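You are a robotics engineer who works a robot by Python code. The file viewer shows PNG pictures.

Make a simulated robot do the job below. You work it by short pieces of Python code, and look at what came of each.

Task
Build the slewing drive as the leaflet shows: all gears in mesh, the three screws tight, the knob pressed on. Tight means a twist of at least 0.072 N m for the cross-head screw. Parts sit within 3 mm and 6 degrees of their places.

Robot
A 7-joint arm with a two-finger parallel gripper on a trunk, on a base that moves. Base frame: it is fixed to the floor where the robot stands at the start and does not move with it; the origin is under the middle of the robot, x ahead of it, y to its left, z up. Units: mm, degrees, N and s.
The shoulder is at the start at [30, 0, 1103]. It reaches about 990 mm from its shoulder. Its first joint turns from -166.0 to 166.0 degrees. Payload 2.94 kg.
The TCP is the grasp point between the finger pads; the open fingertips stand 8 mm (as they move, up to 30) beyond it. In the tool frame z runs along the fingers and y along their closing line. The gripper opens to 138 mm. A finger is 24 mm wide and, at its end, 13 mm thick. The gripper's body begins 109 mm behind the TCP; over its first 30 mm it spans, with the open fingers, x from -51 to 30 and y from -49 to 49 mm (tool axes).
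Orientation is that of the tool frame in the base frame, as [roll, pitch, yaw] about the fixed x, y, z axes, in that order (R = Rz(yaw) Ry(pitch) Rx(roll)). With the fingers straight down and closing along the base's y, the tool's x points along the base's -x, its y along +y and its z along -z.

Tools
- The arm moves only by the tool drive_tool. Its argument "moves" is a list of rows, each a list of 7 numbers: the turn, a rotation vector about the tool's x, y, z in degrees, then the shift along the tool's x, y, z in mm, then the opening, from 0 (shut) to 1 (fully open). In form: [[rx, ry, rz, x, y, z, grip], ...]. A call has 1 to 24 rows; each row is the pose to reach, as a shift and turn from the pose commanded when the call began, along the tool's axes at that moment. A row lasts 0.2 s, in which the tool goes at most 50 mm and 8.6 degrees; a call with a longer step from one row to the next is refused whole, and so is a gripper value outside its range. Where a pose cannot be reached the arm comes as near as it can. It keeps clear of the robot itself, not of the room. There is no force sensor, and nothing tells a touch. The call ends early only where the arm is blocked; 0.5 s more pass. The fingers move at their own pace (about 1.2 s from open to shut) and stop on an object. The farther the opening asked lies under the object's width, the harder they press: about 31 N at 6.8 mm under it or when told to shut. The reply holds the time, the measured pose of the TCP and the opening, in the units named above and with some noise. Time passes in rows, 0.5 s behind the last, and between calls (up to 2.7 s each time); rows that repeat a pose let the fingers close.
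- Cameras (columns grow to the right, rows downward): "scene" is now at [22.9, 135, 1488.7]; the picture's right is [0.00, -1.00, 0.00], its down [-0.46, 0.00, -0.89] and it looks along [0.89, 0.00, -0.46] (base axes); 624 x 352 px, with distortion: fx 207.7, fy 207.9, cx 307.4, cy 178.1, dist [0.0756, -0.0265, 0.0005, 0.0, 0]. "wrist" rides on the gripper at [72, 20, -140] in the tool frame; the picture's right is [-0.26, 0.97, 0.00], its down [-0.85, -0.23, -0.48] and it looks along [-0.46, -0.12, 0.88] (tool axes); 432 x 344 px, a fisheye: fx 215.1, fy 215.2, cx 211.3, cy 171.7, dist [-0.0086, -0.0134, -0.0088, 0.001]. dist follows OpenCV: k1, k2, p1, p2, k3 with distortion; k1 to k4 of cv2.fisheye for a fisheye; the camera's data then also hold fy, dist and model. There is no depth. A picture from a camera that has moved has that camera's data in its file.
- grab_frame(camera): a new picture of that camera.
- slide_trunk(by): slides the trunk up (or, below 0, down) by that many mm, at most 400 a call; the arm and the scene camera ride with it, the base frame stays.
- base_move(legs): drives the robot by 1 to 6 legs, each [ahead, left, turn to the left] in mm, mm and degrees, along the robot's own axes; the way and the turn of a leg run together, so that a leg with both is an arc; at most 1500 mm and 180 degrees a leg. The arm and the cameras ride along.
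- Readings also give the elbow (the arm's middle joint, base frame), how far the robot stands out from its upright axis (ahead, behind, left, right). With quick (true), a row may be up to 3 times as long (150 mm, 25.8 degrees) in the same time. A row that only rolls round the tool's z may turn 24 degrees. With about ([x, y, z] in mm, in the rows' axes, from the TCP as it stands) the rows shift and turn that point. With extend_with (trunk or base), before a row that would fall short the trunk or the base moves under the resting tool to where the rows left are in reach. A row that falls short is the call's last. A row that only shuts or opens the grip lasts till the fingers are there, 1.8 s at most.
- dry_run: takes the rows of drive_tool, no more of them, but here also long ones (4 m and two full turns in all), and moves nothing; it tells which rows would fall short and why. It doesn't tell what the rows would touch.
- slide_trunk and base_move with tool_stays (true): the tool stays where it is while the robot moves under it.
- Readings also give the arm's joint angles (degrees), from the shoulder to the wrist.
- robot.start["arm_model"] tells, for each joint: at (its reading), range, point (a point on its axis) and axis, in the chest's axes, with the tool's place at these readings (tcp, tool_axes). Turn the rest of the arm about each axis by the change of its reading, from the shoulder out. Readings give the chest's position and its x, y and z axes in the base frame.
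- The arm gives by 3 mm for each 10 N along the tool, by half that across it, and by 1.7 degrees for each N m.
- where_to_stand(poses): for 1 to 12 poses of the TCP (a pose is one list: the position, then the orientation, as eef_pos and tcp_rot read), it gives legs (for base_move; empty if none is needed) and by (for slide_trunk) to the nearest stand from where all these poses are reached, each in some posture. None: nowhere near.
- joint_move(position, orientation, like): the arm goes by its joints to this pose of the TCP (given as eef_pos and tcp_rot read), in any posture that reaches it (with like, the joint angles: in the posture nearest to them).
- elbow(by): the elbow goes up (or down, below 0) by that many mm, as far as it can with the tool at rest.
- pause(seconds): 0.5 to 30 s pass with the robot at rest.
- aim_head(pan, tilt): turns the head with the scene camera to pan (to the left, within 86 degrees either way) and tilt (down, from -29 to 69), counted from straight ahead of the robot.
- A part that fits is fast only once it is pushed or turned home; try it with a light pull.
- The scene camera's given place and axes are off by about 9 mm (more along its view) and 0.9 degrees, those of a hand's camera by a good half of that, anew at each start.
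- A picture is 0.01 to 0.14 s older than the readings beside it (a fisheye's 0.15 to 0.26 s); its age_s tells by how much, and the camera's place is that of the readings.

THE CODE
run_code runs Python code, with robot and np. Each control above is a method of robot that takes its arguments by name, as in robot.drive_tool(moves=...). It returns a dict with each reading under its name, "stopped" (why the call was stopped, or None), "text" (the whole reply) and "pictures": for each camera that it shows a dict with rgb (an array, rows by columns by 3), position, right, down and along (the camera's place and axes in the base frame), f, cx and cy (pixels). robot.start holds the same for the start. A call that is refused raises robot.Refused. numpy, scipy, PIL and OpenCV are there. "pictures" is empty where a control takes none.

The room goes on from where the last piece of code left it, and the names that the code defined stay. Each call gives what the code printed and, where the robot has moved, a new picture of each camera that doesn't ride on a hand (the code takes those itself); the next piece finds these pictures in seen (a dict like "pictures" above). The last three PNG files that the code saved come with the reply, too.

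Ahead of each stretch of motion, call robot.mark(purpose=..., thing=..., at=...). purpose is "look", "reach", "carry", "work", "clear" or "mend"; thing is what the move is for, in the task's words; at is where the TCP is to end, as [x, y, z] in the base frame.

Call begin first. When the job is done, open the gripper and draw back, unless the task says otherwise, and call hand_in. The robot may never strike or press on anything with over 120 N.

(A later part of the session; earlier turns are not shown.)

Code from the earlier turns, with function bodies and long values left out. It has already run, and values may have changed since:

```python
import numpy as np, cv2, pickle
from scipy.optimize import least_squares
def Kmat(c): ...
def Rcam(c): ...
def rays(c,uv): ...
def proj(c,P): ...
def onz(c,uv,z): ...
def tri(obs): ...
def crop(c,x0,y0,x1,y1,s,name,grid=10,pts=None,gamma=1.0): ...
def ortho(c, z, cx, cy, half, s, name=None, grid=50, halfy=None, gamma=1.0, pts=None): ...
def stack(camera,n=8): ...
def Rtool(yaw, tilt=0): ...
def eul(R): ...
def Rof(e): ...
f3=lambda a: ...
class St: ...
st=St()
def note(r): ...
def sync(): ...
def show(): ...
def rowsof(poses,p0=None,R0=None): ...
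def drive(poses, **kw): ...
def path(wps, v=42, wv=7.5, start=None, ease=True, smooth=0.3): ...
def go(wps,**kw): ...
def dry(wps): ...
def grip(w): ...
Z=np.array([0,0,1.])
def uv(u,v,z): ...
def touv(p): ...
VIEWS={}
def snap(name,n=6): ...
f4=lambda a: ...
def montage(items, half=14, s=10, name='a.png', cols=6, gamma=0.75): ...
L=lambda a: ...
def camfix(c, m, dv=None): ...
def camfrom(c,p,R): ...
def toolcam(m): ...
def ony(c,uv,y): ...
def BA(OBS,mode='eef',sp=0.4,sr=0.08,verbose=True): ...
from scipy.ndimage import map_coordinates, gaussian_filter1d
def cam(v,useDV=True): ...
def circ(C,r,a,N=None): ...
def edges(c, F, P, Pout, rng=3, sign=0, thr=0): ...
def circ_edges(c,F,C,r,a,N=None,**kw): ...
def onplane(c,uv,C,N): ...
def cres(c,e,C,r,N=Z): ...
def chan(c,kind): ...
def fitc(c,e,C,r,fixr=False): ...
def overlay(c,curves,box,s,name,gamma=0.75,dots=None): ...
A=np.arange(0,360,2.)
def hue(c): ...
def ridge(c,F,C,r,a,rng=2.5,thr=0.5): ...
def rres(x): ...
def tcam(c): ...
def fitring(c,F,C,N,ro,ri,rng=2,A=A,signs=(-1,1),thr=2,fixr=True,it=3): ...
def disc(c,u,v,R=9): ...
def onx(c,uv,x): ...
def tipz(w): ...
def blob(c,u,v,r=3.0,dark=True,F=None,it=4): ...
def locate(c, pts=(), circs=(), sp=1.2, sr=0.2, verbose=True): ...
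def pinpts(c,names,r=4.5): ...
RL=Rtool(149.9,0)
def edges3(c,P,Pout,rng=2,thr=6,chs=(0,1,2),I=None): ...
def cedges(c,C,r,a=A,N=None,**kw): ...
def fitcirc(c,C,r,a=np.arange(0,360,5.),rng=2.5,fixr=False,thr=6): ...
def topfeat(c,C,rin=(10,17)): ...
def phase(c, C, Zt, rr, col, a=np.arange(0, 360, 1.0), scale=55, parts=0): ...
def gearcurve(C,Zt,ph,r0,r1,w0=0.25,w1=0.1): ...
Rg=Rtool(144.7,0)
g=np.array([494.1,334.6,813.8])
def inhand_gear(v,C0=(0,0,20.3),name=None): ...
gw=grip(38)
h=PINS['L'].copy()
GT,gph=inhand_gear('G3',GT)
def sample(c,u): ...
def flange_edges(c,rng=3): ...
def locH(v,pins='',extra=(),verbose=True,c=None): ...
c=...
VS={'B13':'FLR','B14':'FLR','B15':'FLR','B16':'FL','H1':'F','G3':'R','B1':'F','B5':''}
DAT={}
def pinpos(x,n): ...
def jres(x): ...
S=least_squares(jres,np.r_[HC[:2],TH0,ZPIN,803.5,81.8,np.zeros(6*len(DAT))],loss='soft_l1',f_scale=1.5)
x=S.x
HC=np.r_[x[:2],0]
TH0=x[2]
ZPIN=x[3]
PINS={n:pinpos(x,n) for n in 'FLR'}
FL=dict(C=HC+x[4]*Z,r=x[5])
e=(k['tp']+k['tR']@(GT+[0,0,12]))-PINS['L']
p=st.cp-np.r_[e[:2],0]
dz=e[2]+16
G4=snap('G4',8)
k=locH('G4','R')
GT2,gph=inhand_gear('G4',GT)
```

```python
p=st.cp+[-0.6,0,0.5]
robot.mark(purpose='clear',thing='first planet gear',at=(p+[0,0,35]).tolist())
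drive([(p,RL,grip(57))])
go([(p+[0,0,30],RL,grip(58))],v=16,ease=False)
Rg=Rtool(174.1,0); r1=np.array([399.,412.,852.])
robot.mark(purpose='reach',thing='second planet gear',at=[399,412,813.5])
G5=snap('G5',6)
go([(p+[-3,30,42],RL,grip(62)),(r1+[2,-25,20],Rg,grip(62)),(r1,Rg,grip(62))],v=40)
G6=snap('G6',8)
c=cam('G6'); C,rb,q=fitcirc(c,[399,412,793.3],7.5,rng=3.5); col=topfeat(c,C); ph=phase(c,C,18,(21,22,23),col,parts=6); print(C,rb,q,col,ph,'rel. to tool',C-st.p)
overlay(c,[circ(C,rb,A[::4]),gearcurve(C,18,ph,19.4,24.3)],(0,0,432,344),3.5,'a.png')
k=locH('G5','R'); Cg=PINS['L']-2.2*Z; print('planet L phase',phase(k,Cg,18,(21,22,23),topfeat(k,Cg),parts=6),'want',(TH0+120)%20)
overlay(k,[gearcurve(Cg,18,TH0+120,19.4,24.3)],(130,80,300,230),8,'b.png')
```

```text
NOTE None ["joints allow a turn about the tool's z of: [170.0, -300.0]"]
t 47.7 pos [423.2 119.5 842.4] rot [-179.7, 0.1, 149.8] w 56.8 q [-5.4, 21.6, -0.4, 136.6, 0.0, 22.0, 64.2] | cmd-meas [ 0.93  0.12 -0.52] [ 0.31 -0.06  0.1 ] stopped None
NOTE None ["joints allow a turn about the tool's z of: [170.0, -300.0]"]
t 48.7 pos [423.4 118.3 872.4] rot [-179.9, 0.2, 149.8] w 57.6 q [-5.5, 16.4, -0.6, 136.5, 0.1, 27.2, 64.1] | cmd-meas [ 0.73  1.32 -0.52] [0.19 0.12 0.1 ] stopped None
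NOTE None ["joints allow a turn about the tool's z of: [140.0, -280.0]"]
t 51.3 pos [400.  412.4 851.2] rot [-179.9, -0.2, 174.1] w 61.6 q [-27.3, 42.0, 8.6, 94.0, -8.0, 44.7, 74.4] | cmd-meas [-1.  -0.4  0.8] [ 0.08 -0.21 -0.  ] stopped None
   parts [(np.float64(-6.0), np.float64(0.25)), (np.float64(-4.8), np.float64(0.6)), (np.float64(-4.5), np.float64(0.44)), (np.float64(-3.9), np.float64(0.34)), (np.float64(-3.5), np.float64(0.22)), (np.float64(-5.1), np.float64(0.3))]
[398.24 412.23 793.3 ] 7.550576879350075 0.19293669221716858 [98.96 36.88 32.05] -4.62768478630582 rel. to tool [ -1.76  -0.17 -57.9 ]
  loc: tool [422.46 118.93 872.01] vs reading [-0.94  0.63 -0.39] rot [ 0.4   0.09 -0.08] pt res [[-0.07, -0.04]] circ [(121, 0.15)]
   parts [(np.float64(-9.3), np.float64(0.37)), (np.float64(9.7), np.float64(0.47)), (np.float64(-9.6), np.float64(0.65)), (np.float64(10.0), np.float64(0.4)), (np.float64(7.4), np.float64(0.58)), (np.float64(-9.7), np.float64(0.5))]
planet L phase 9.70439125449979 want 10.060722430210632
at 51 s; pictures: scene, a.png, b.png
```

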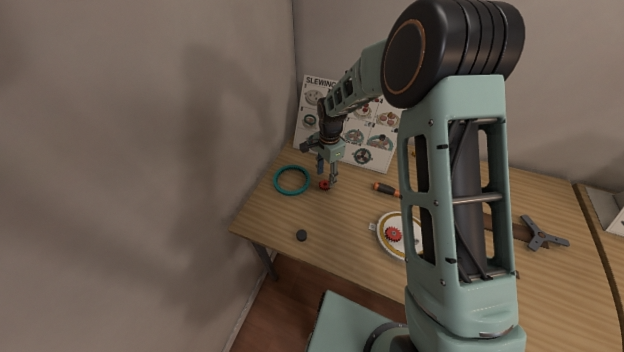

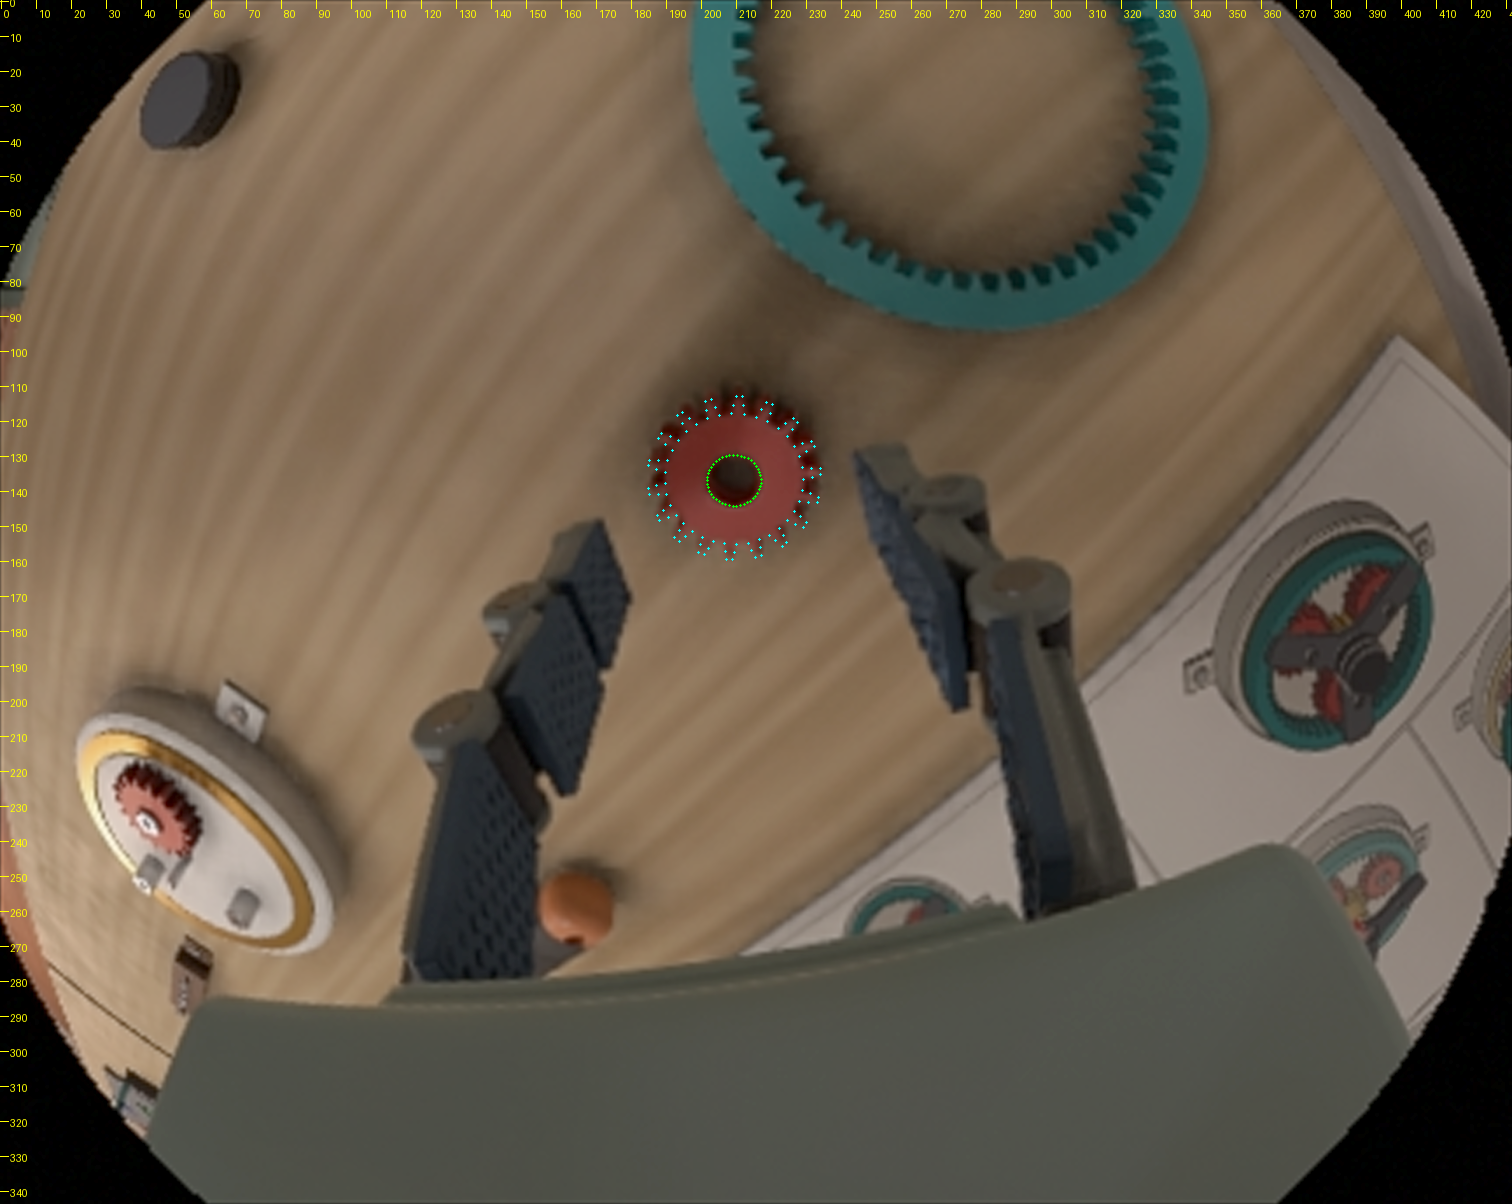

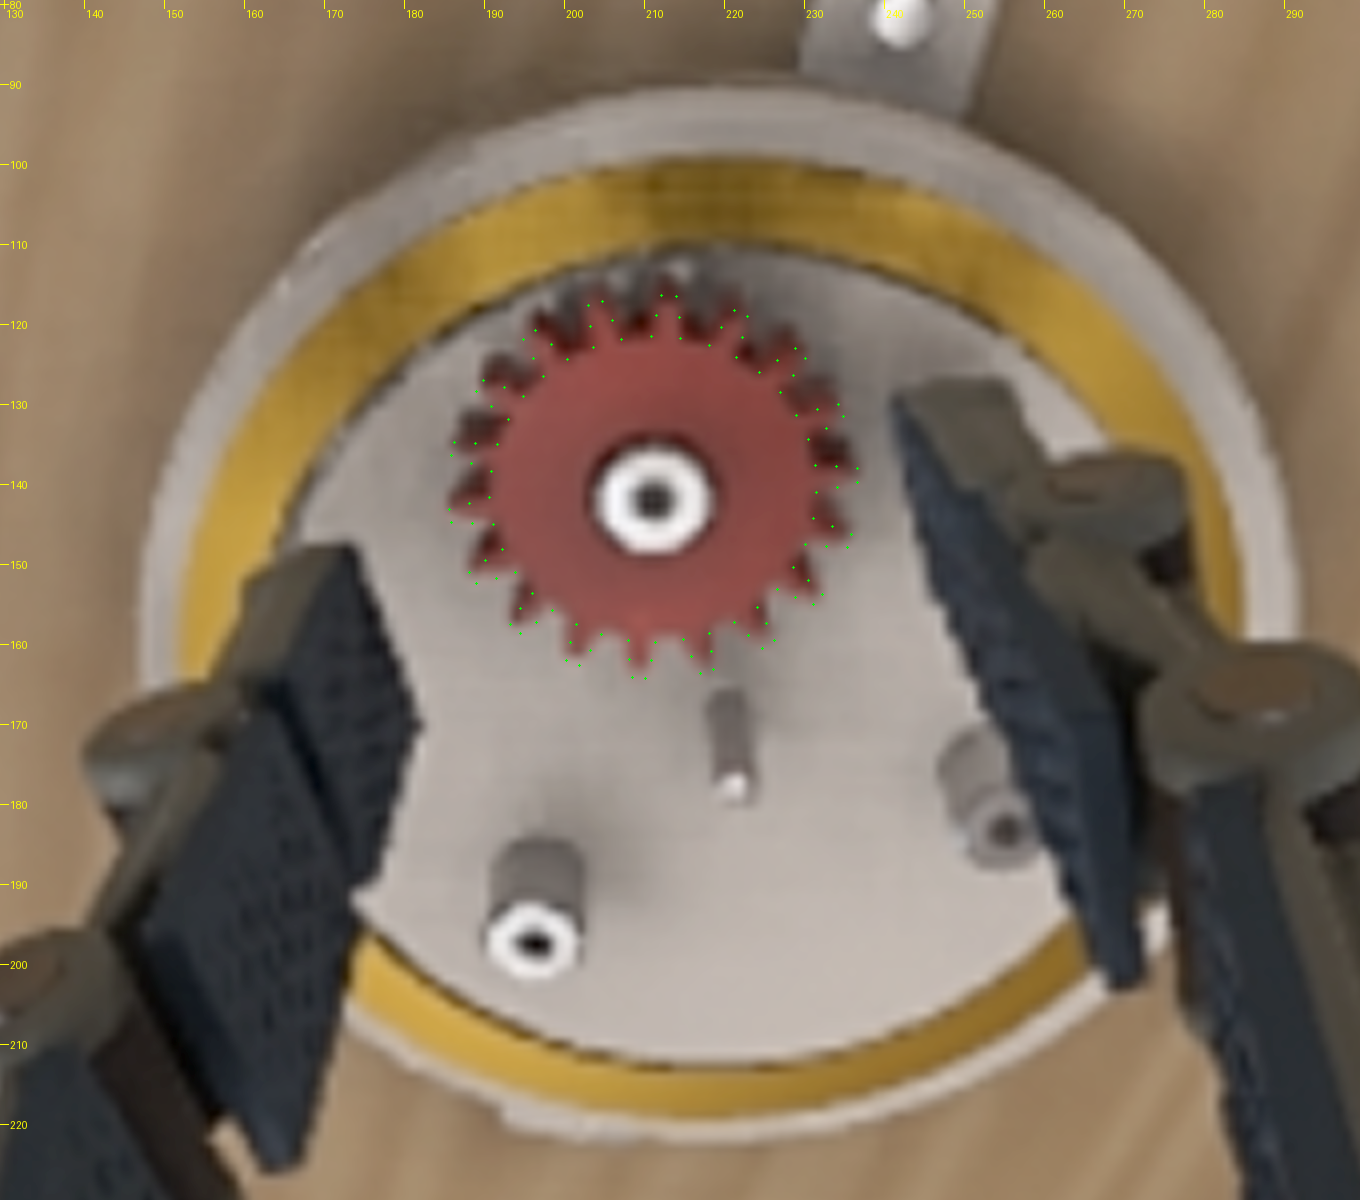

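```python
Rg=Rtool(175.4,0); g=np.array([397.9,412.1,813.8])
go([(g,Rg,grip(58))],v=16)
drive([(g,Rg,gw)])
G7=snap('G7',6); GT,gph=inhand_gear('G7',(0,0,st.p[2]-793.3))
assert 47<st.w<51
RF=Rtool(TH0+180+gph,0)
h=PINS['F'].copy(); h[2]=861; h[:2]-=(RF@GT)[:2]
robot.mark(purpose='carry',thing='second planet gear',at=[h[0],h[1],842])
go([(g+[3,-10,60],Rg,gw),(h+[-3,10,14],RF,gw),(h,RF,gw)],v=32)
G8=snap('G8',8); GT,gph=inhand_gear('G8',GT)
k=locH('G8',''); print('gear axis vs pin',(k['tp']+k['tR']@(GT+[0,0,12]))-PINS['F'])
overlay(k,[circ(HC+807.7*Z,62.4,A),circ(FL['C'],FL['r'],A)]+[circ(P,6.3,A[::5]) for P in PINS.values()],(100,10,330,220),6.5,'a.png',gamma=1)
```

```text
NOTE None ["joints allow a turn about the tool's z of: [150.0, -280.0]"]
t 52.4 pos [397.3 411.4 812.8] rot [-179.8, -0.1, 175.3] w 58.8 q [-28.1, 46.1, 7.9, 94.1, -8.8, 40.7, 74.1] | cmd-meas [0.6 0.7 1. ] [ 0.19 -0.12  0.1 ] stopped None
NOTE None ["joints allow a turn about the tool's z of: [150.0, -280.0]"]
t 53.2 pos [397.6 411.5 812.9] rot [-179.8, -0.1, 175.3] w 48.9 q [-28.1, 46.1, 7.9, 94.0, -8.8, 40.8, 74.1] | cmd-meas [0.3 0.6 0.9] [ 0.19 -0.12  0.1 ] stopped None
   parts [(np.float64(0.1), np.float64(0.36)), (np.float64(1.1), np.float64(0.41)), (np.float64(-0.6), np.float64(0.21)), (np.float64(1.2), np.float64(0.37)), (np.float64(-1.6), np.float64(0.04)), (np.float64(0.8), np.float64(0.29))]
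in hand [ 0.39  0.03 19.6 ] bore 7.65 0.1 phase(tool) 0.6
NOTE None ["joints allow a turn about the tool's z of: [230.0, -230.0]"]
t 56.2 pos [487.7 120.  862. ] rot [-179.8, -0.2, -149.5] w 48.9 q [14.1, 24.5, 15.5, 126.4, -13.0, 30.7, 9.9] | cmd-meas [ 1.1  -0.05 -1.  ] [ 0.27 -0.07  0.16] stopped None
   parts [(np.float64(-0.1), np.float64(0.16)), (np.float64(-0.1), np.float64(0.15)), (np.float64(-1.0), np.float64(0.45)), (np.float64(0.1), np.float64(0.4)), (np.float64(6.0), np.float64(0.07)), (np.float64(5.9), np.float64(0.32))]
in hand [ 0.47 -0.18 19.6 ] bore 7.58 0.2 phase(tool) 0.76
  loc: tool [486.81 119.5  861.77] vs reading [-0.89 -0.5  -0.23] rot [-0.02  0.1  -0.01] pt res [] circ [(179, 0.1)]
gear axis vs pin [-2.04 -0.84  6.05]
at 56 s; pictures: scene, a.png
```

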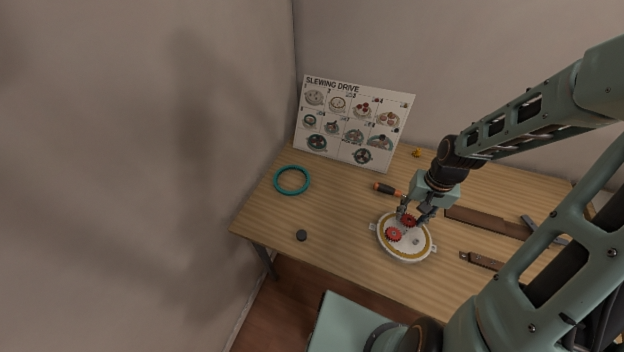

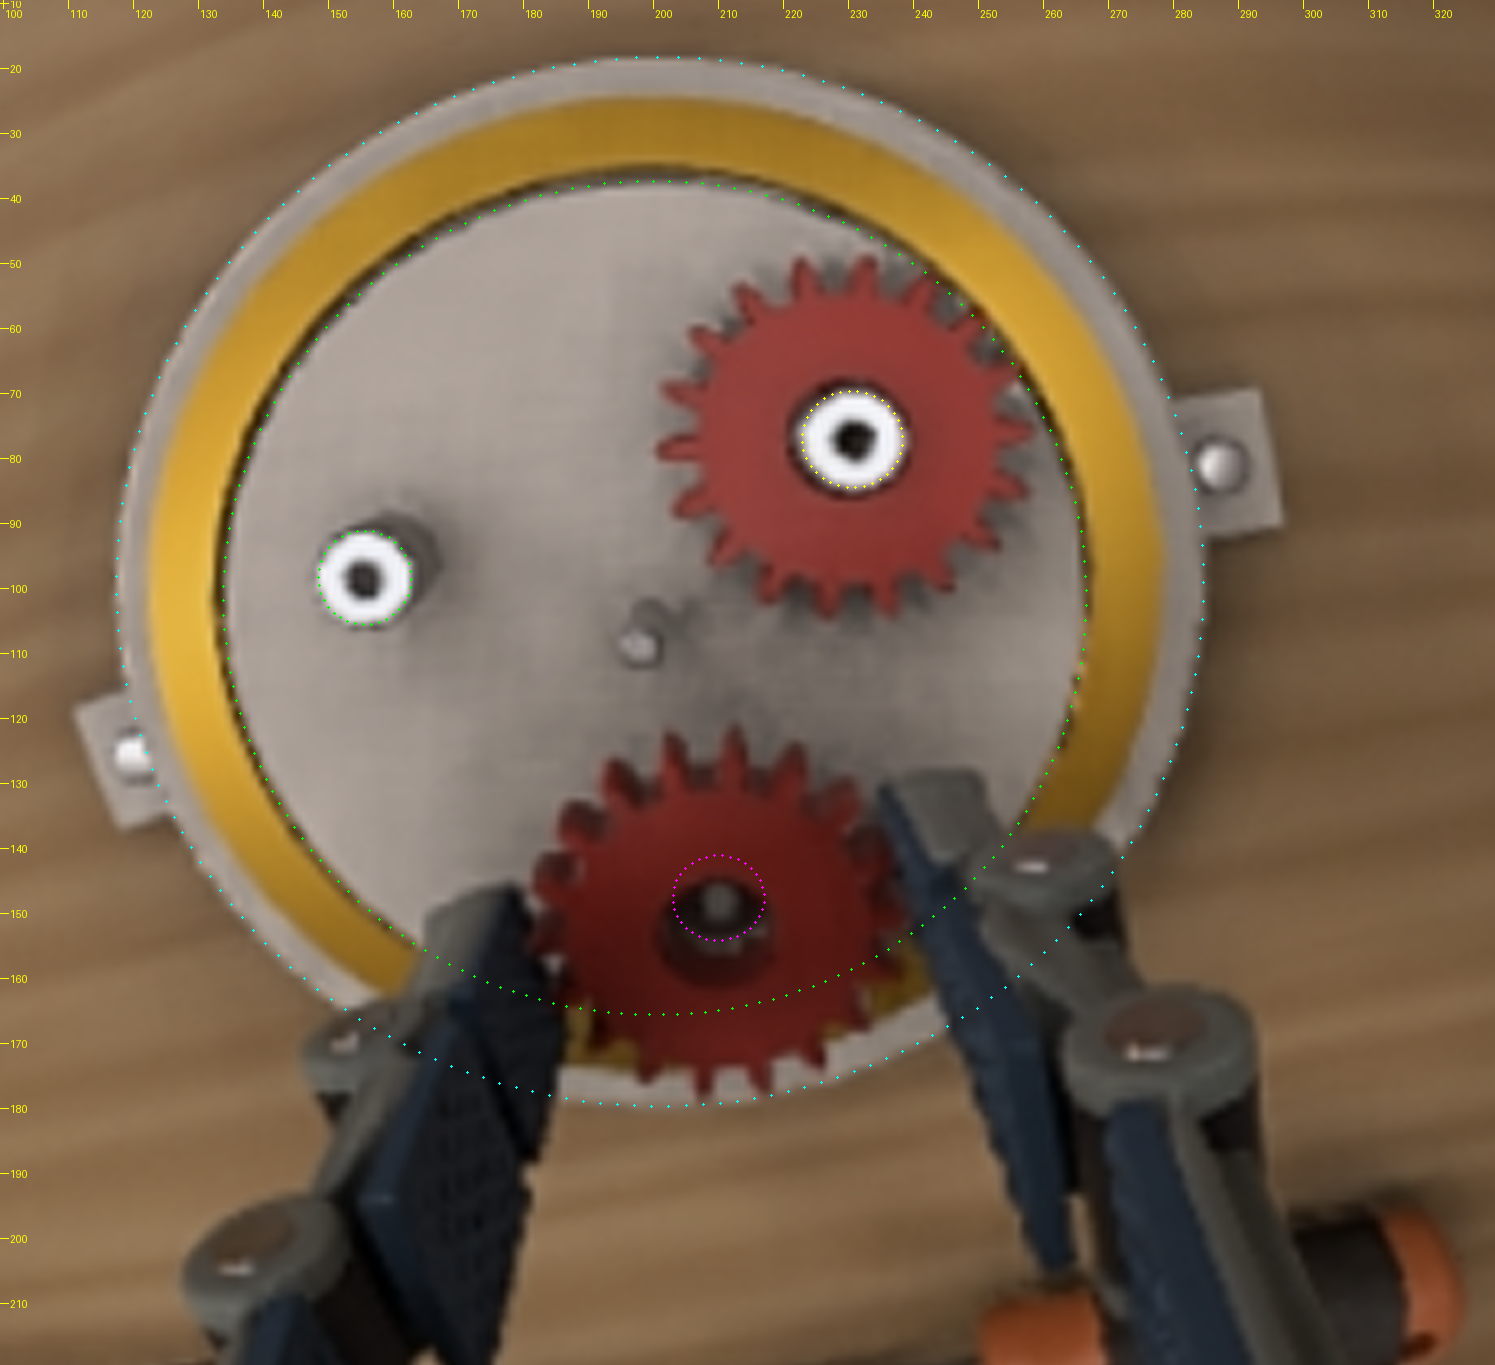

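```python
def seat_planet(n,R,GT,v0,pins,tag):
    k=locH(v0,pins); e=(k['tp']+k['tR']@(GT+[0,0,12]))-PINS[n]; print('e',e)
    for it in range(3):
        if np.hypot(*e[:2])<0.9: break
        p=st.cp-np.r_[e[:2],0]-Z*max(0,e[2]-2.0)
        drive([((p+st.cp)/2,R,gw),(p,R,gw)])
        v=tag+'a%d'%it; snap(v,6); k=locH(v,pins); e=(k['tp']+k['tR']@(GT+[0,0,12]))-PINS[n]; print('e',e)
    p=st.cp-np.r_[e[:2],0]*0.8; dz=e[2]+14.4
    drive([(p-Z*d,R,gw) for d in (1.5,3.5,5.5,8,11.5,dz-1.8,dz)])
    v=tag+'b'; snap(v,6); k=locH(v,pins); e=(k['tp']+k['tR']@GT)-PINS[n]
    print('gear top centre vs pin top',e,st.r['chest axes'][2]); return e,v
e,v=seat_planet('F',RF,GT,'G8','LR','G9')
crop(VIEWS[v],130,40,290,195,9,'a.png',gamma=0.7)
```

```text
loc: tool [486.65 119.32 861.74] vs reading [-1.05 -0.68 -0.26] rot [ 0.06  0.   -0.08] pt res [[-0.16, 0.02], [0.12, -0.19]] circ [(179, 0.1)]
e [-2.15 -0.97  6.02]
NOTE None ["joints allow a turn about the tool's z of: [230.0, -230.0]"]
t 56.9 pos [490.6 120.8 857.7] rot [-179.9, -0.4, -149.5] w 48.9 q [13.7, 25.4, 15.2, 125.7, -13.3, 30.7, 10.2] | cmd-meas [ 0.35  0.11 -0.72] [ 0.29 -0.29  0.16] stopped None
  loc: tool [488.71 119.9  858.1 ] vs reading [-1.89 -0.9   0.4 ] rot [-0.03 -0.16 -0.02] pt res [[-0.1, -0.1], [0.24, -0.13]] circ [(179, 0.1)]
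e [-0.13 -0.45  2.38]
NOTE None ["joints allow a turn about the tool's z of: [230.0, -230.0]"]
t 58.4 pos [490.4 120.9 842.1] rot [-179.8, -0.4, -149.5] w 48.9 q [12.8, 27.7, 14.2, 125.8, -14.4, 28.4, 11.2] | cmd-meas [ 0.66  0.37 -1.9 ] [ 0.38 -0.24  0.16] stopped None
  loc: tool [488.85 120.11 842.01] vs reading [-1.55 -0.79 -0.09] rot [-0.07  0.05 -0.05] pt res [[-0.04, -0.01], [0.19, -0.06]] circ [(185, 0.11)]
gear top centre vs pin top [-0.01 -0.21 -1.71] [-0.0006, -0.0002, 1.0]
at 58 s; pictures: scene, a.png
```

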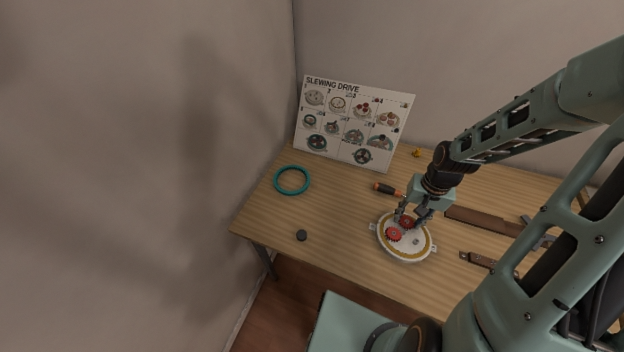

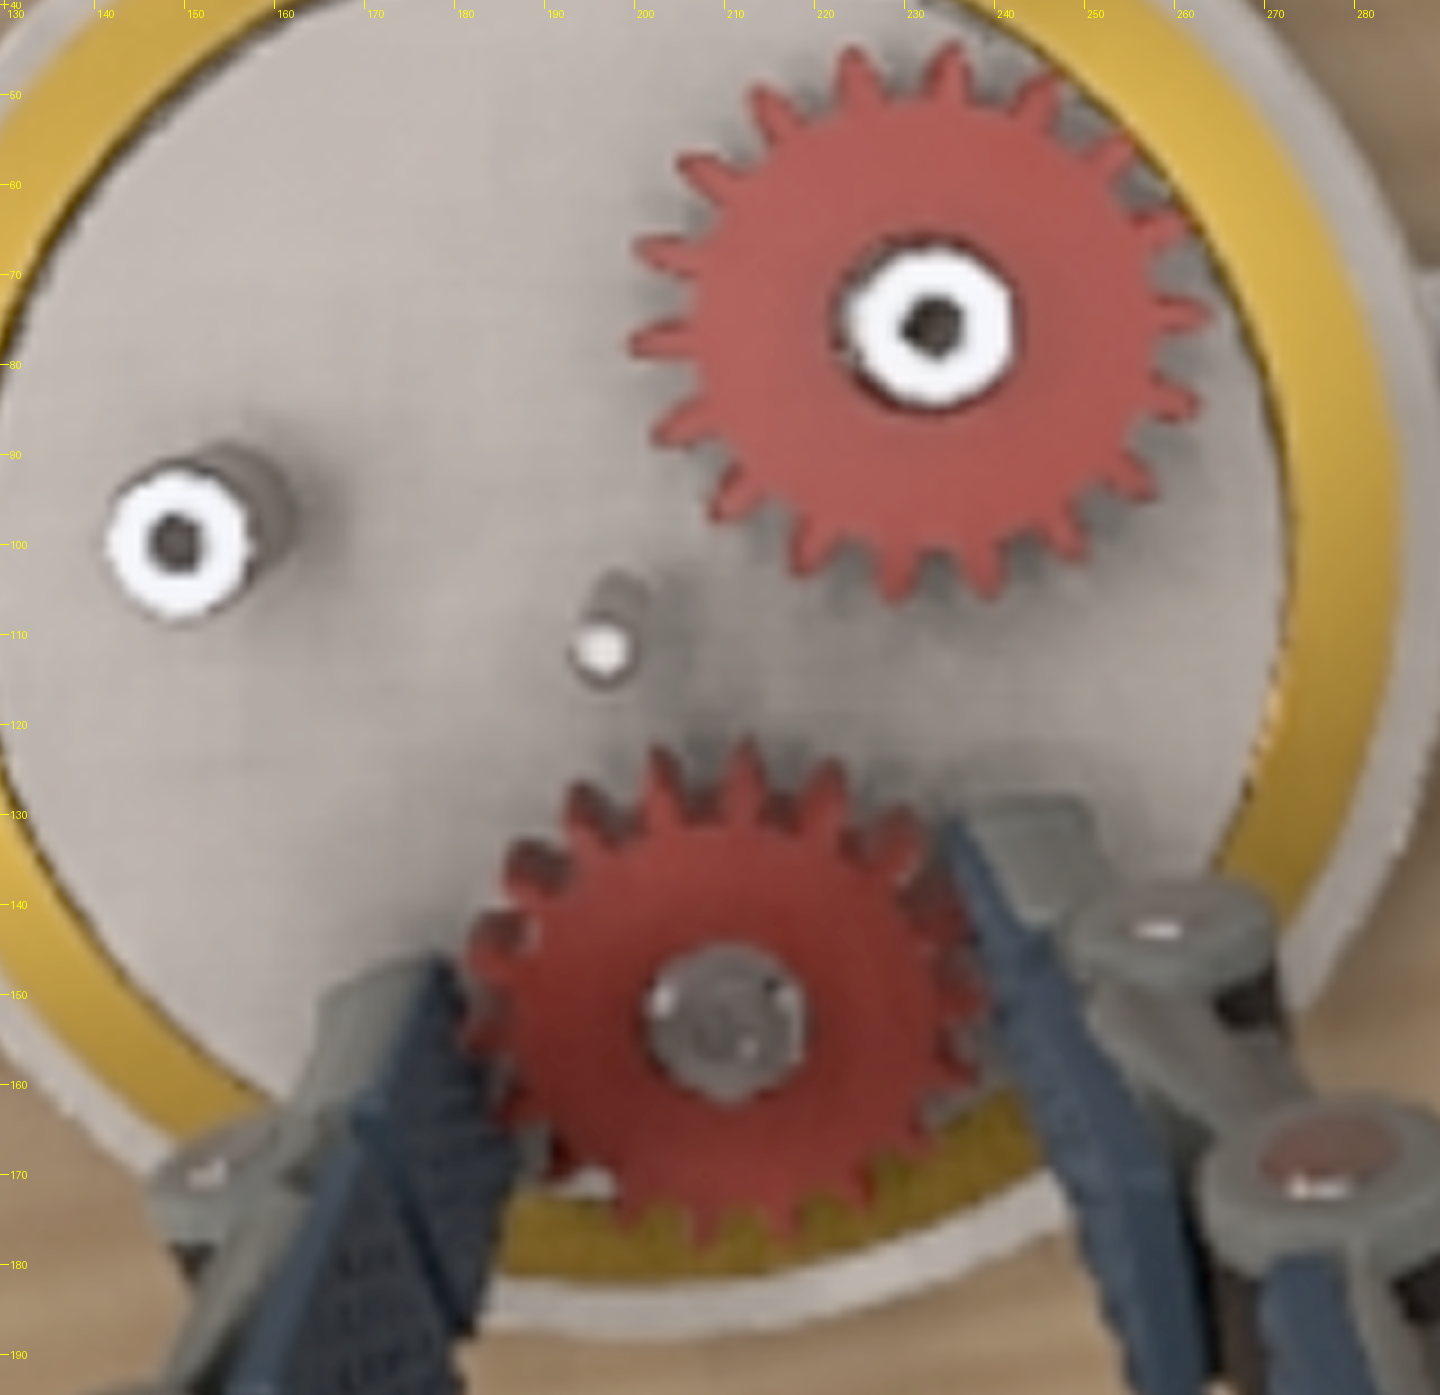

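```python
c=cam('B5'); C,rb,q=fitcirc(c,[774.4,138,793.3],7.5); ph=phase(c,C,18,(21,22,23),topfeat(c,C),parts=6); print(C,ph)
yaw=ph+20*np.round((232-ph)/20); print(yaw)
p=st.cp+[0,0,1.2]
robot.mark(purpose='clear',thing='second planet gear',at=(p+[0,0,30]).tolist())
drive([(p,RF,grip(57))])
Rg=Rtool(yaw,0); r3=np.array([774.4,138,852.])
robot.mark(purpose='reach',thing='third planet gear',at=[774.4,138,813.5])
P1=path([(p+[0,0,24],RF,grip(58))],v=14,ease=False)
drive(P1+path([(p+[30,2,40],RF,grip(62)),(r3+[-30,-2,20],Rg,grip(62)),(r3,Rg,grip(62))],v=38,start=P1[-1]))
G10=snap('G10',8)
c=cam('G10'); C,rb,q=fitcirc(c,[774.4,138,793.3],7.5,rng=3.5); col=topfeat(c,C); ph=phase(c,C,18,(21,22,23),col,parts=6); print(C,rb,q,col,ph,'rel. to tool',C-st.p)
overlay(c,[circ(C,rb,A[::4]),gearcurve(C,18,ph,19.4,24.3)],(0,0,432,344),3.5,'a.png')
```

```text
parts [(np.float64(-7.5), np.float64(0.24)), (np.float64(-8.7), np.float64(0.3)), (np.float64(-6.6), np.float64(0.62)), (np.float64(-7.6), np.float64(0.67)), (np.float64(-7.8), np.float64(0.57)), (np.float64(-7.4), np.float64(0.27))]
[773.49 137.45 793.3 ] -7.517333417874123
232.4826665821259
NOTE None ["joints allow a turn about the tool's z of: [230.0, -230.0]"]
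t 59.2 pos [490.5 119.9 840.2] rot [-179.9, 0.2, -149.5] w 56.5 q [13.0, 27.7, 14.2, 126.0, -14.4, 27.7, 11.0] | cmd-meas [0.56 1.37 1.2 ] [-0.02  0.22  0.16] stopped None
NOTE None ["joints allow a turn about the tool's z of: [220.0, -160.0]"]
t 62.0 pos [773.5 136.9 850.9] rot [179.9, -0.3, -127.6] w 61.4 q [20.3, 60.6, 19.0, 58.8, -18.6, 63.7, -25.4] | cmd-meas [0.9 1.1 1.1] [ 0.18 -0.26  0.08] stopped None
   parts [(np.float64(-8.3), np.float64(0.2)), (np.float64(-8.9), np.float64(0.37)), (np.float64(-7.9), np.float64(0.52)), (np.float64(-7.3), np.float64(0.49)), (np.float64(-6.4), np.float64(0.48)), (np.float64(-7.0), np.float64(0.24))]
[775.26 138.11 793.3 ] 7.480123154100918 0.102249341599669 [129.77  40.67  33.  ] -7.54954664114555 rel. to tool [  1.76   1.21 -57.6 ]
at 62 s; pictures: scene, a.png
```

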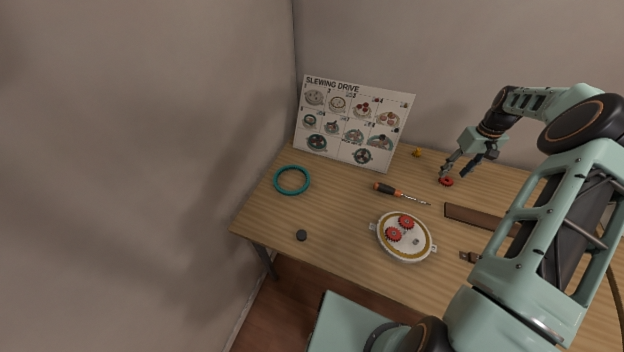

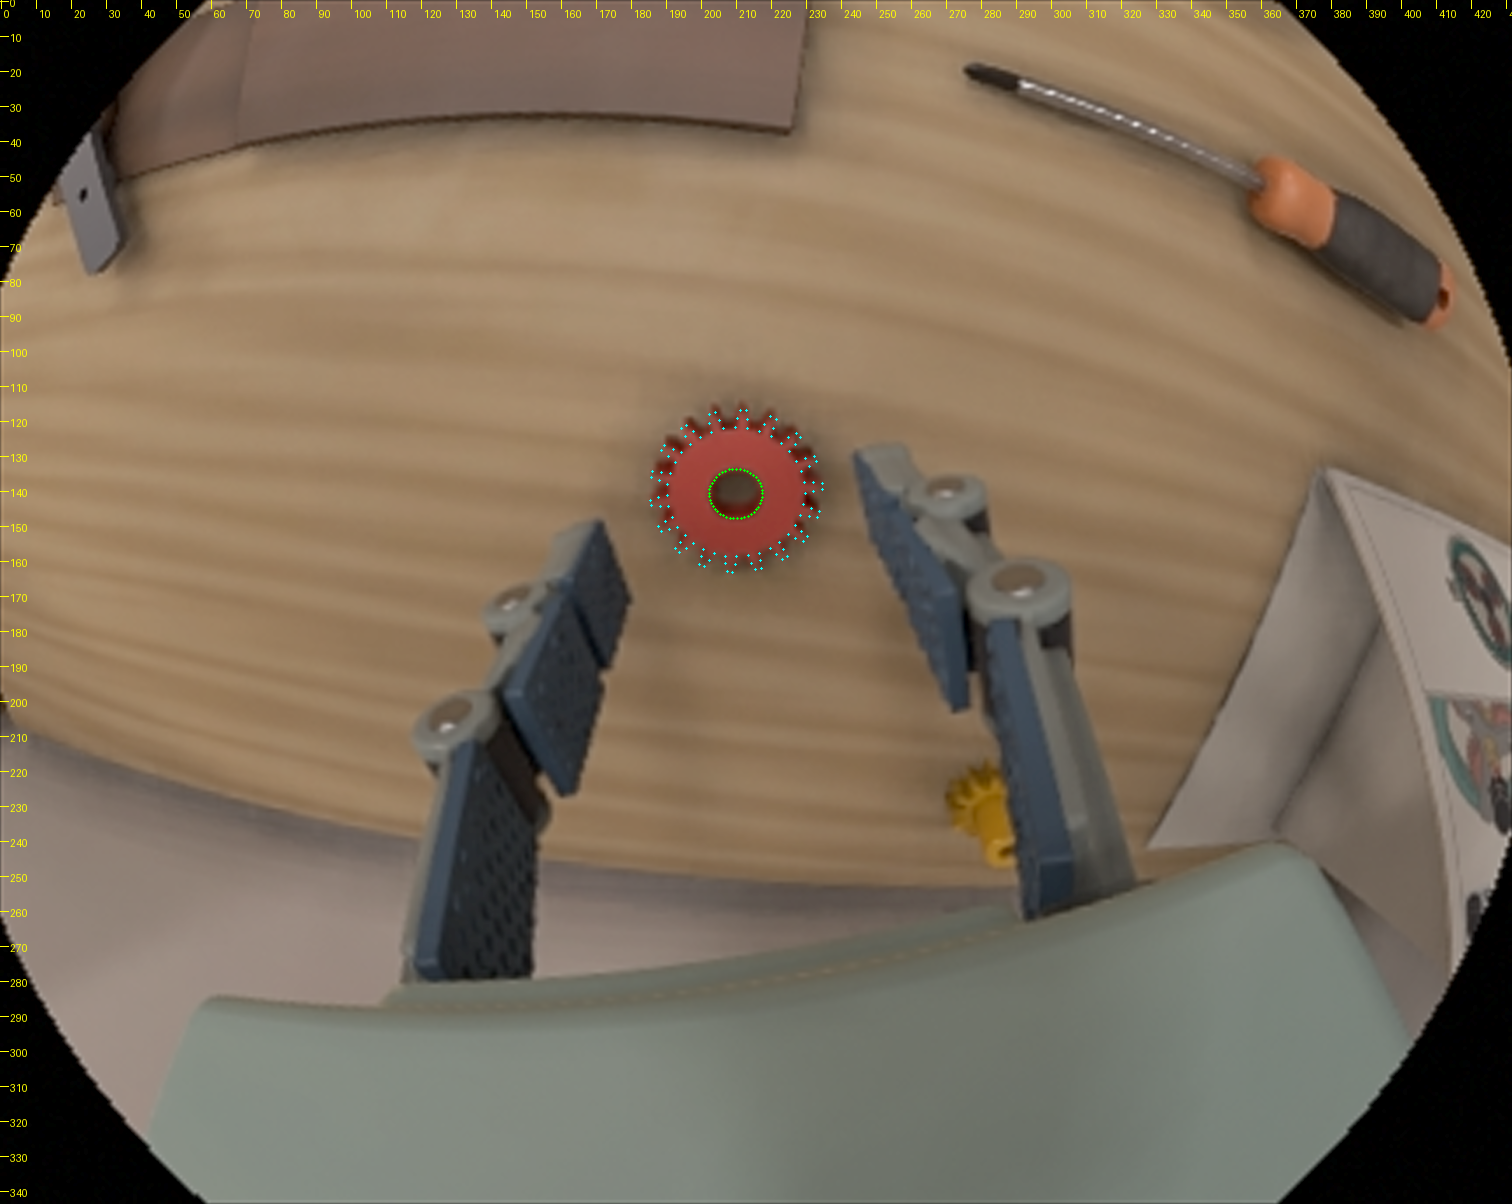

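```python
g=np.array([775.8,138.9,814.2])
go([(g,Rg,grip(58))],v=16)
drive([(g,Rg,gw)])
G11=snap('G11',6); GT,gph=inhand_gear('G11',(0,0,st.p[2]-793.3))
assert 47<st.w<51
RR=Rtool(TH0+240+gph,0)
h=PINS['R'].copy(); h[2]=859.5; h[:2]-=(RR@GT)[:2]; h[:2]+=[1.0,0.3]
robot.mark(purpose='carry',thing='third planet gear',at=[h[0],h[1],842])
go([(g+[-12,-4,58],Rg,gw),(h+[10,0,15],RR,gw),(h,RR,gw)],v=32)
G12=snap('G12',8); GT,gph=inhand_gear('G12',GT)
k=locH('G12',''); print('gear axis vs pin',(k['tp']+k['tR']@(GT+[0,0,12]))-PINS['R'])
overlay(k,[circ(HC+807.7*Z,62.4,A),circ(FL['C'],FL['r'],A)]+[circ(P,6.3,A[::5]) for P in PINS.values()],(110,70,330,260),7,'a.png',gamma=1)
```

```text
NOTE None ["joints allow a turn about the tool's z of: [220.0, -160.0]"]
t 63.1 pos [775.6 139.5 814.5] rot [-180.0, -0.3, -127.7] w 58.8 q [19.7, 64.3, 18.2, 57.8, -19.0, 60.8, -25.2] | cmd-meas [ 0.2 -0.6 -0.3] [ 0.24 -0.18  0.18] stopped None
NOTE None ["joints allow a turn about the tool's z of: [220.0, -160.0]"]
t 63.8 pos [775.6 139.6 814.5] rot [-180.0, -0.3, -127.7] w 48.9 q [19.7, 64.3, 18.2, 57.8, -19.0, 60.8, -25.2] | cmd-meas [ 0.2 -0.7 -0.3] [ 0.24 -0.18  0.18] stopped None
   parts [(np.float64(-1.3), np.float64(0.28)), (np.float64(-0.2), np.float64(0.55)), (np.float64(0.4), np.float64(0.34)), (np.float64(0.3), np.float64(0.24)), (np.float64(1.1), np.float64(0.25)), (np.float64(0.3), np.float64(0.34))]
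in hand [ 1.32 -0.05 21.2 ] bore 7.71 0.1 phase(tool) 0.04
NOTE None ["joints allow a turn about the tool's z of: [300.0, -170.0]"]
t 67.1 pos [456.8  65.4 860.7] rot [179.8, 0.0, -90.0] w 48.9 q [34.1, 21.4, 30.4, 136.0, -23.3, 27.5, -45.5] | cmd-meas [ 0.18 -0.29 -1.2 ] [ 0.  -0.2  0.1] stopped None
   parts [(np.float64(-1.2), np.float64(0.36)), (np.float64(0.7), np.float64(0.26)), (np.float64(-0.3), np.float64(0.33)), (np.float64(0.5), np.float64(0.44)), (np.float64(1.7), np.float64(0.19)), (np.float64(3.8), np.float64(0.37))]
in hand [ 1.36 -0.08 21.2 ] bore 7.6 0.11 phase(tool) 0.76
  loc: tool [456.2   64.24 859.77] vs reading [-0.6  -1.16 -0.93] rot [-0.3   0.07  0.02] pt res [] circ [(144, 0.1)]
gear axis vs pin [ 0.09 -0.79  2.46]
at 67 s; pictures: scene, a.png
```

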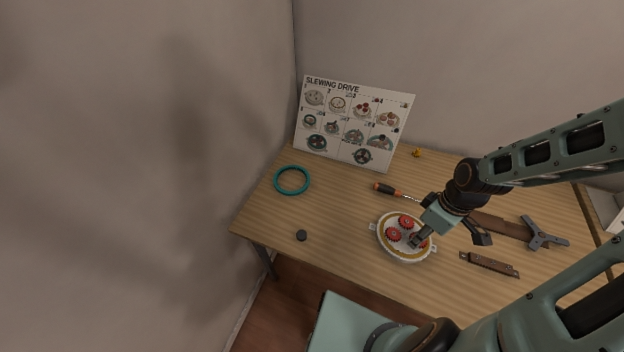

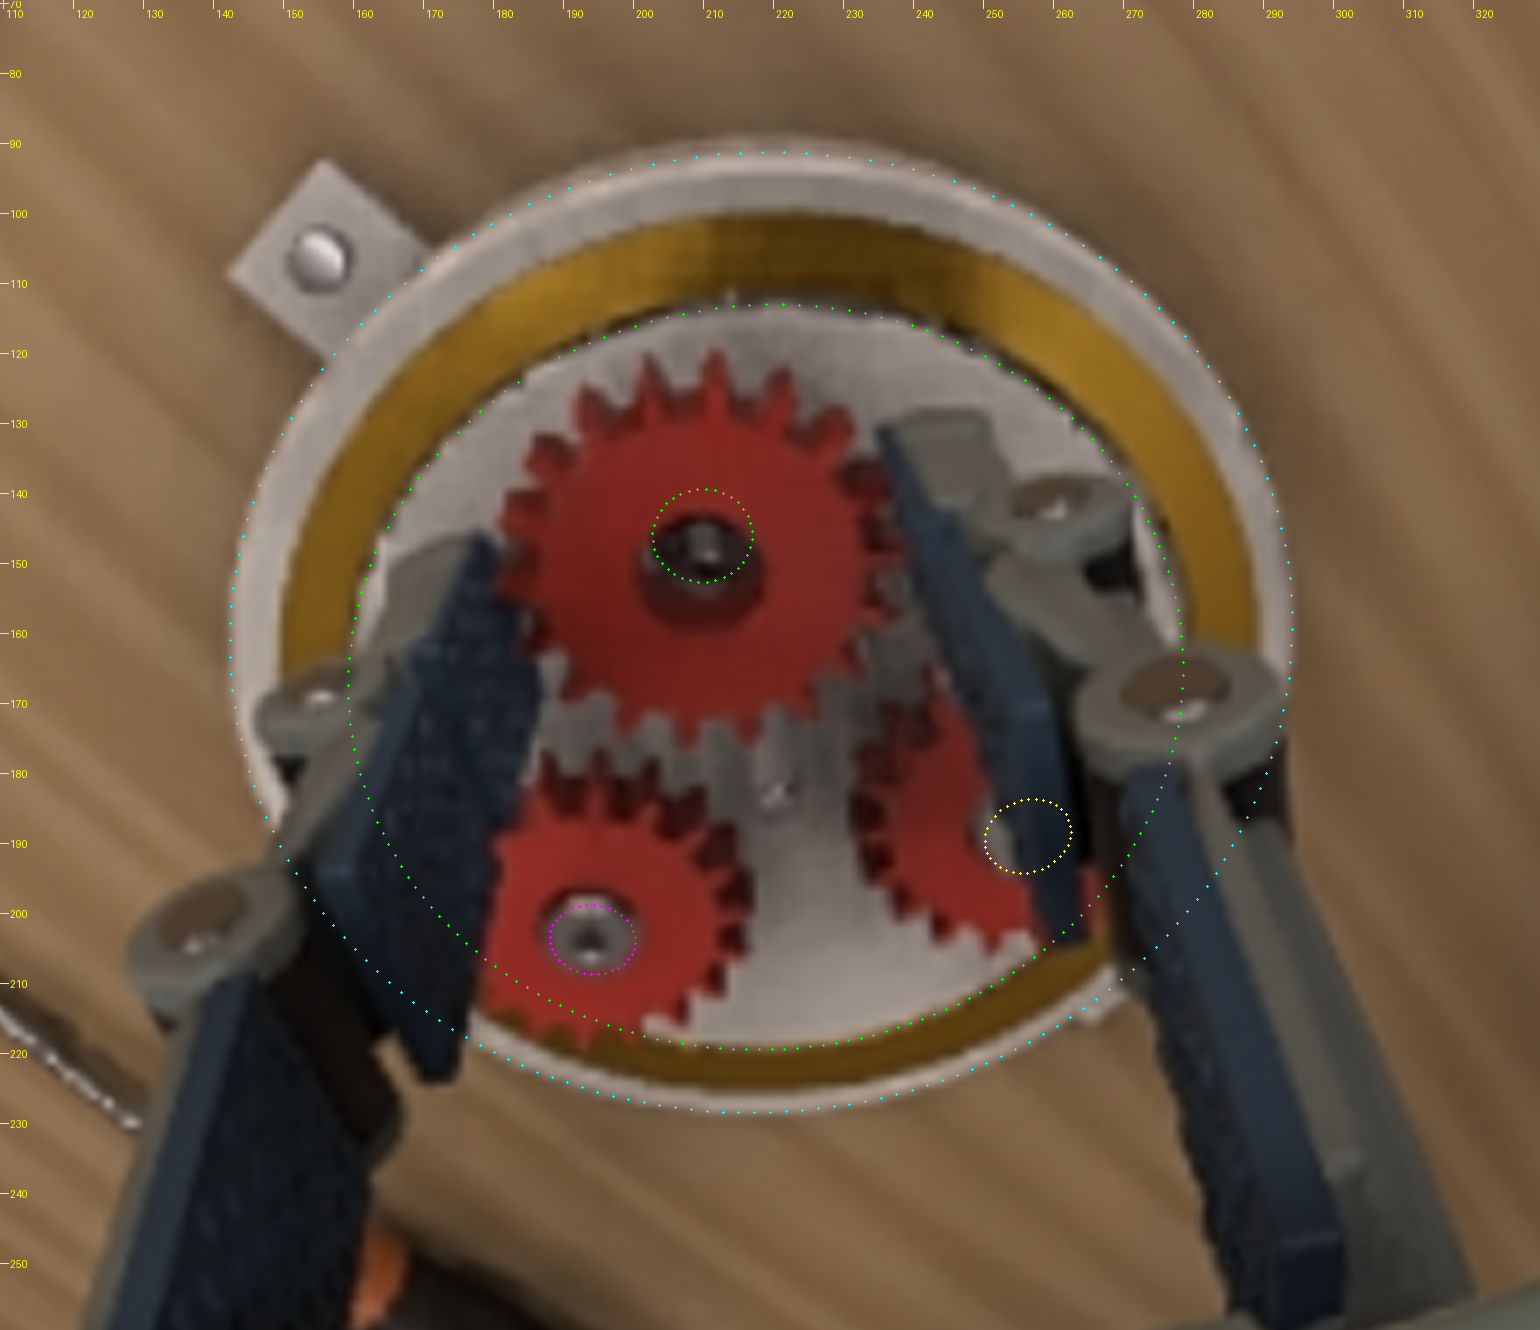

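```python
p=st.cp+[-0.1,1.0,0]
drive([(p-Z*d,RR,gw) for d in (0.5,2.5,4.5,7.5,11,15,16.8)])
G13=snap('G13',6); k=locH('G13',''); e=(k['tp']+k['tR']@GT)-PINS['R']; print('gear top centre vs pin top',e,st.r['chest axes'][2])
crop(G13,150,100,290,235,10,'a.png',gamma=0.7)
# the sun gear, from earlier pictures
print(tri([(cam('G10'),((1002+.5)/3.5-.5,(851+.5)/3.5-.5)),(cam('W1'),f3((927,748)))]))
print(onz(cam('G10'),[((980+.5)/3.5-.5,(795+.5)/3.5-.5)],787),onz(cam('W1'),[f3((919,732))],787))
```

```text
NOTE None ["joints allow a turn about the tool's z of: [300.0, -170.0]"]
t 68.8 pos [457.4  65.3 844. ] rot [179.9, 0.0, -90.1] w 48.9 q [31.2, 24.0, 27.4, 136.1, -26.5, 24.7, -42.5] | cmd-meas [-0.52  0.81 -1.3 ] [ 0.  -0.1  0.2] stopped None
  loc: tool [456.48  64.57 843.07] vs reading [-0.92 -0.73 -0.93] rot [-0.19  0.12  0.03] pt res [] circ [(152, 0.1)]
gear top centre vs pin top [ 0.44 -0.35 -2.25] [-0.0001, -0.0001, 1.0]
(array([821.73, 298.4 , 809.65]), [array([0.57, 0.9 ]), array([-0.32, -0.29])])
[[816.91 287.17 787.  ]] [[821.6  297.64 787.  ]]
at 69 s; pictures: scene, a.png
```

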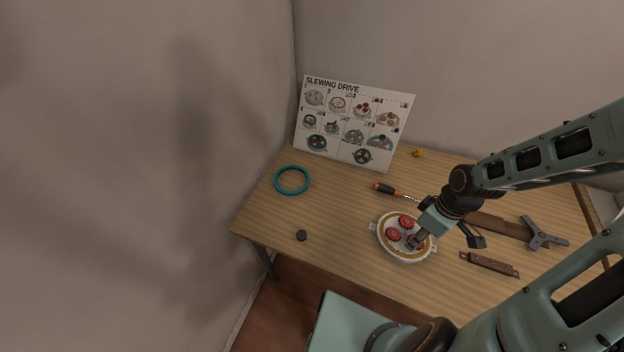

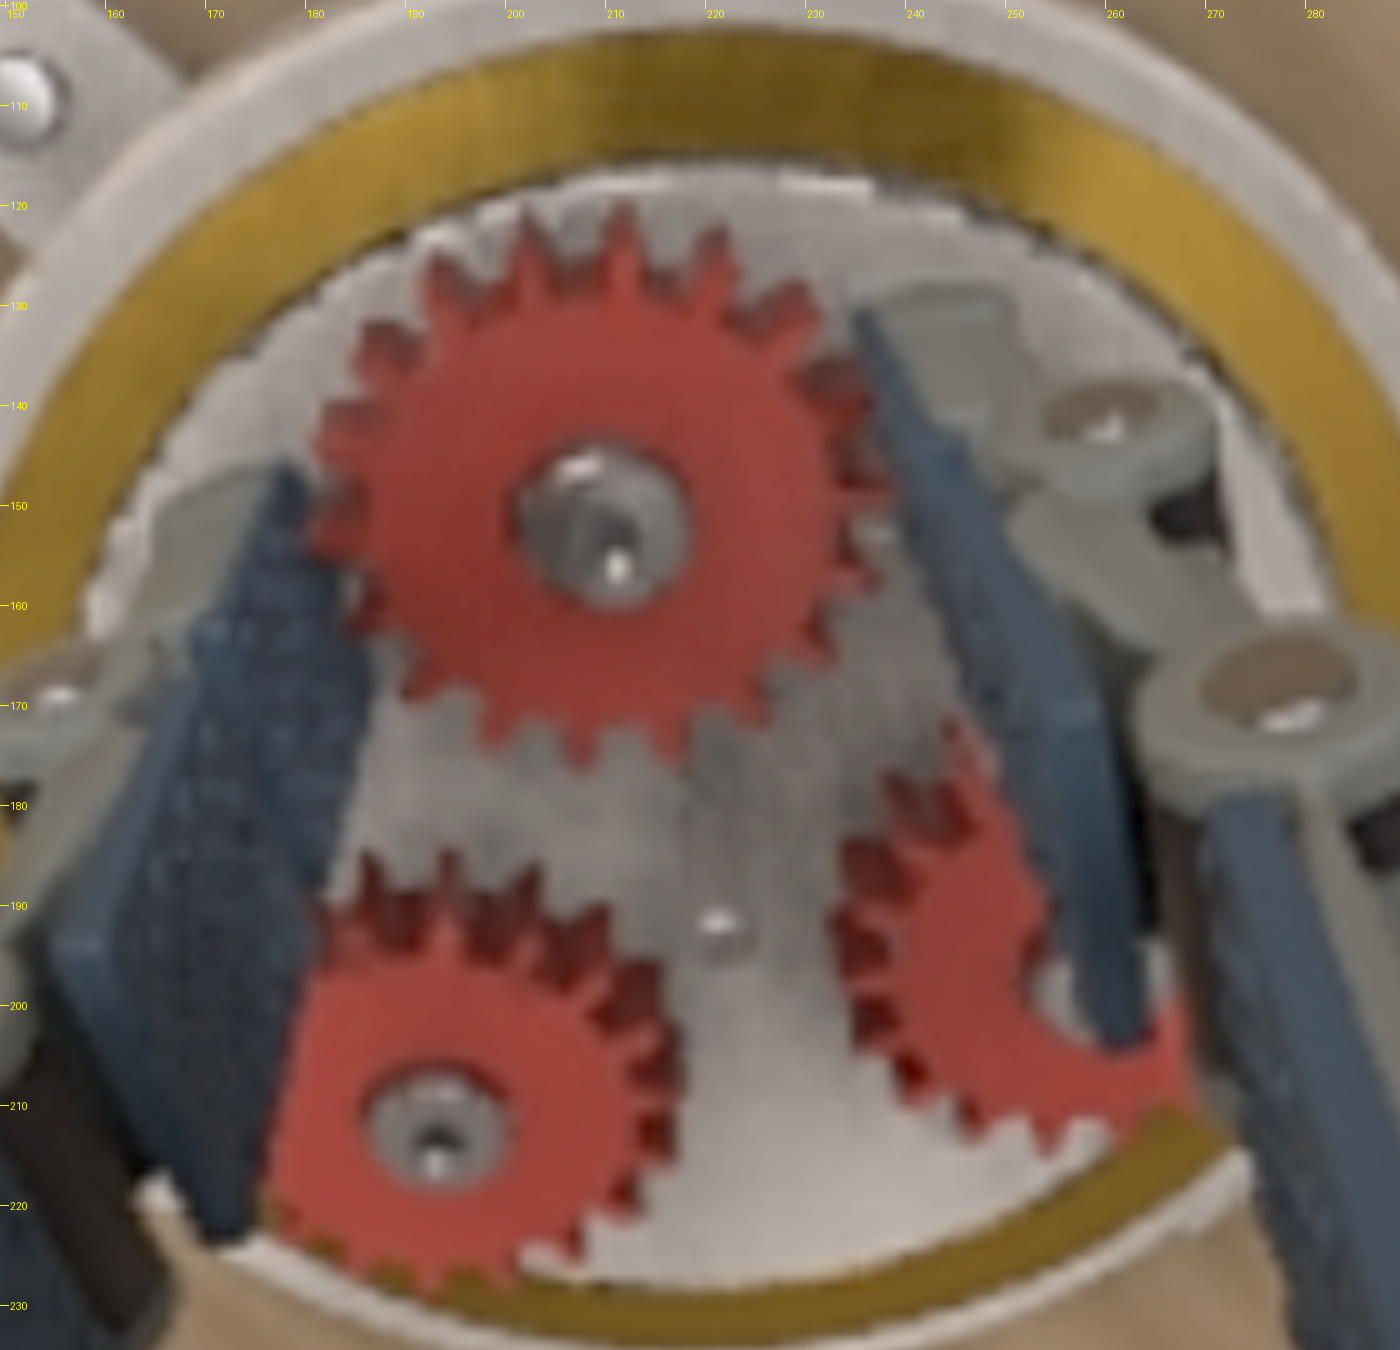

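```python
p=st.cp+[-0.3,0,0.6]
SUN=np.array([821.5,297.5,802.]); Rs=Rtool(208.3,-15)
hs=SUN-Rs[:,2]*(22+42)
dry([(hs,Rs,1),(SUN-Rs[:,2]*22,Rs,1)])
robot.mark(purpose='clear',thing='third planet gear',at=(p+[0,0,30]).tolist())
drive([(p,RR,grip(57))])
robot.mark(purpose='reach',thing='sun gear',at=(SUN-Rs[:,2]*22).tolist())
P1=path([(p+[0,0,24],RR,grip(58))],v=14,ease=False)
drive(P1+path([(p+[25,15,42],RR,grip(58)),(hs+[-30,-16,16],Rs,grip(46)),(hs,Rs,grip(46))],v=38,start=P1[-1]))
U1=snap('U1',10)
crop(U1,0,0,432,344,3.5,'a.png',grid=50,gamma=0.8)
crop(U1,175,100,245,170,20,'b.png',grid=5,gamma=0.8)
```

```text
every row is in reach
NOTE None ["joints allow a turn about the tool's z of: [300.0, -170.0]"]
t 69.4 pos [456.2  65.5 843.5] rot [179.9, -0.1, -90.0] w 56.9 q [31.0, 24.0, 27.3, 136.2, -26.5, 24.8, -42.3] | cmd-meas [ 0.38  0.61 -0.2 ] [ 0.1 -0.1  0.1] stopped None
NOTE None ["joints allow a turn about the tool's z of: [190.0, -190.0]"]
t 72.9 pos [806.9 288.9 863.9] rot [-179.9, 14.8, -151.5] w 45.5 q [5.8, 63.7, 12.1, 50.4, -13.6, 52.1, 6.0] | cmd-meas [ 0.02  0.75 -0.08] [ 0.18 -0.13 -0.17] stopped None
at 73 s; pictures: scene, a.png, b.png
```

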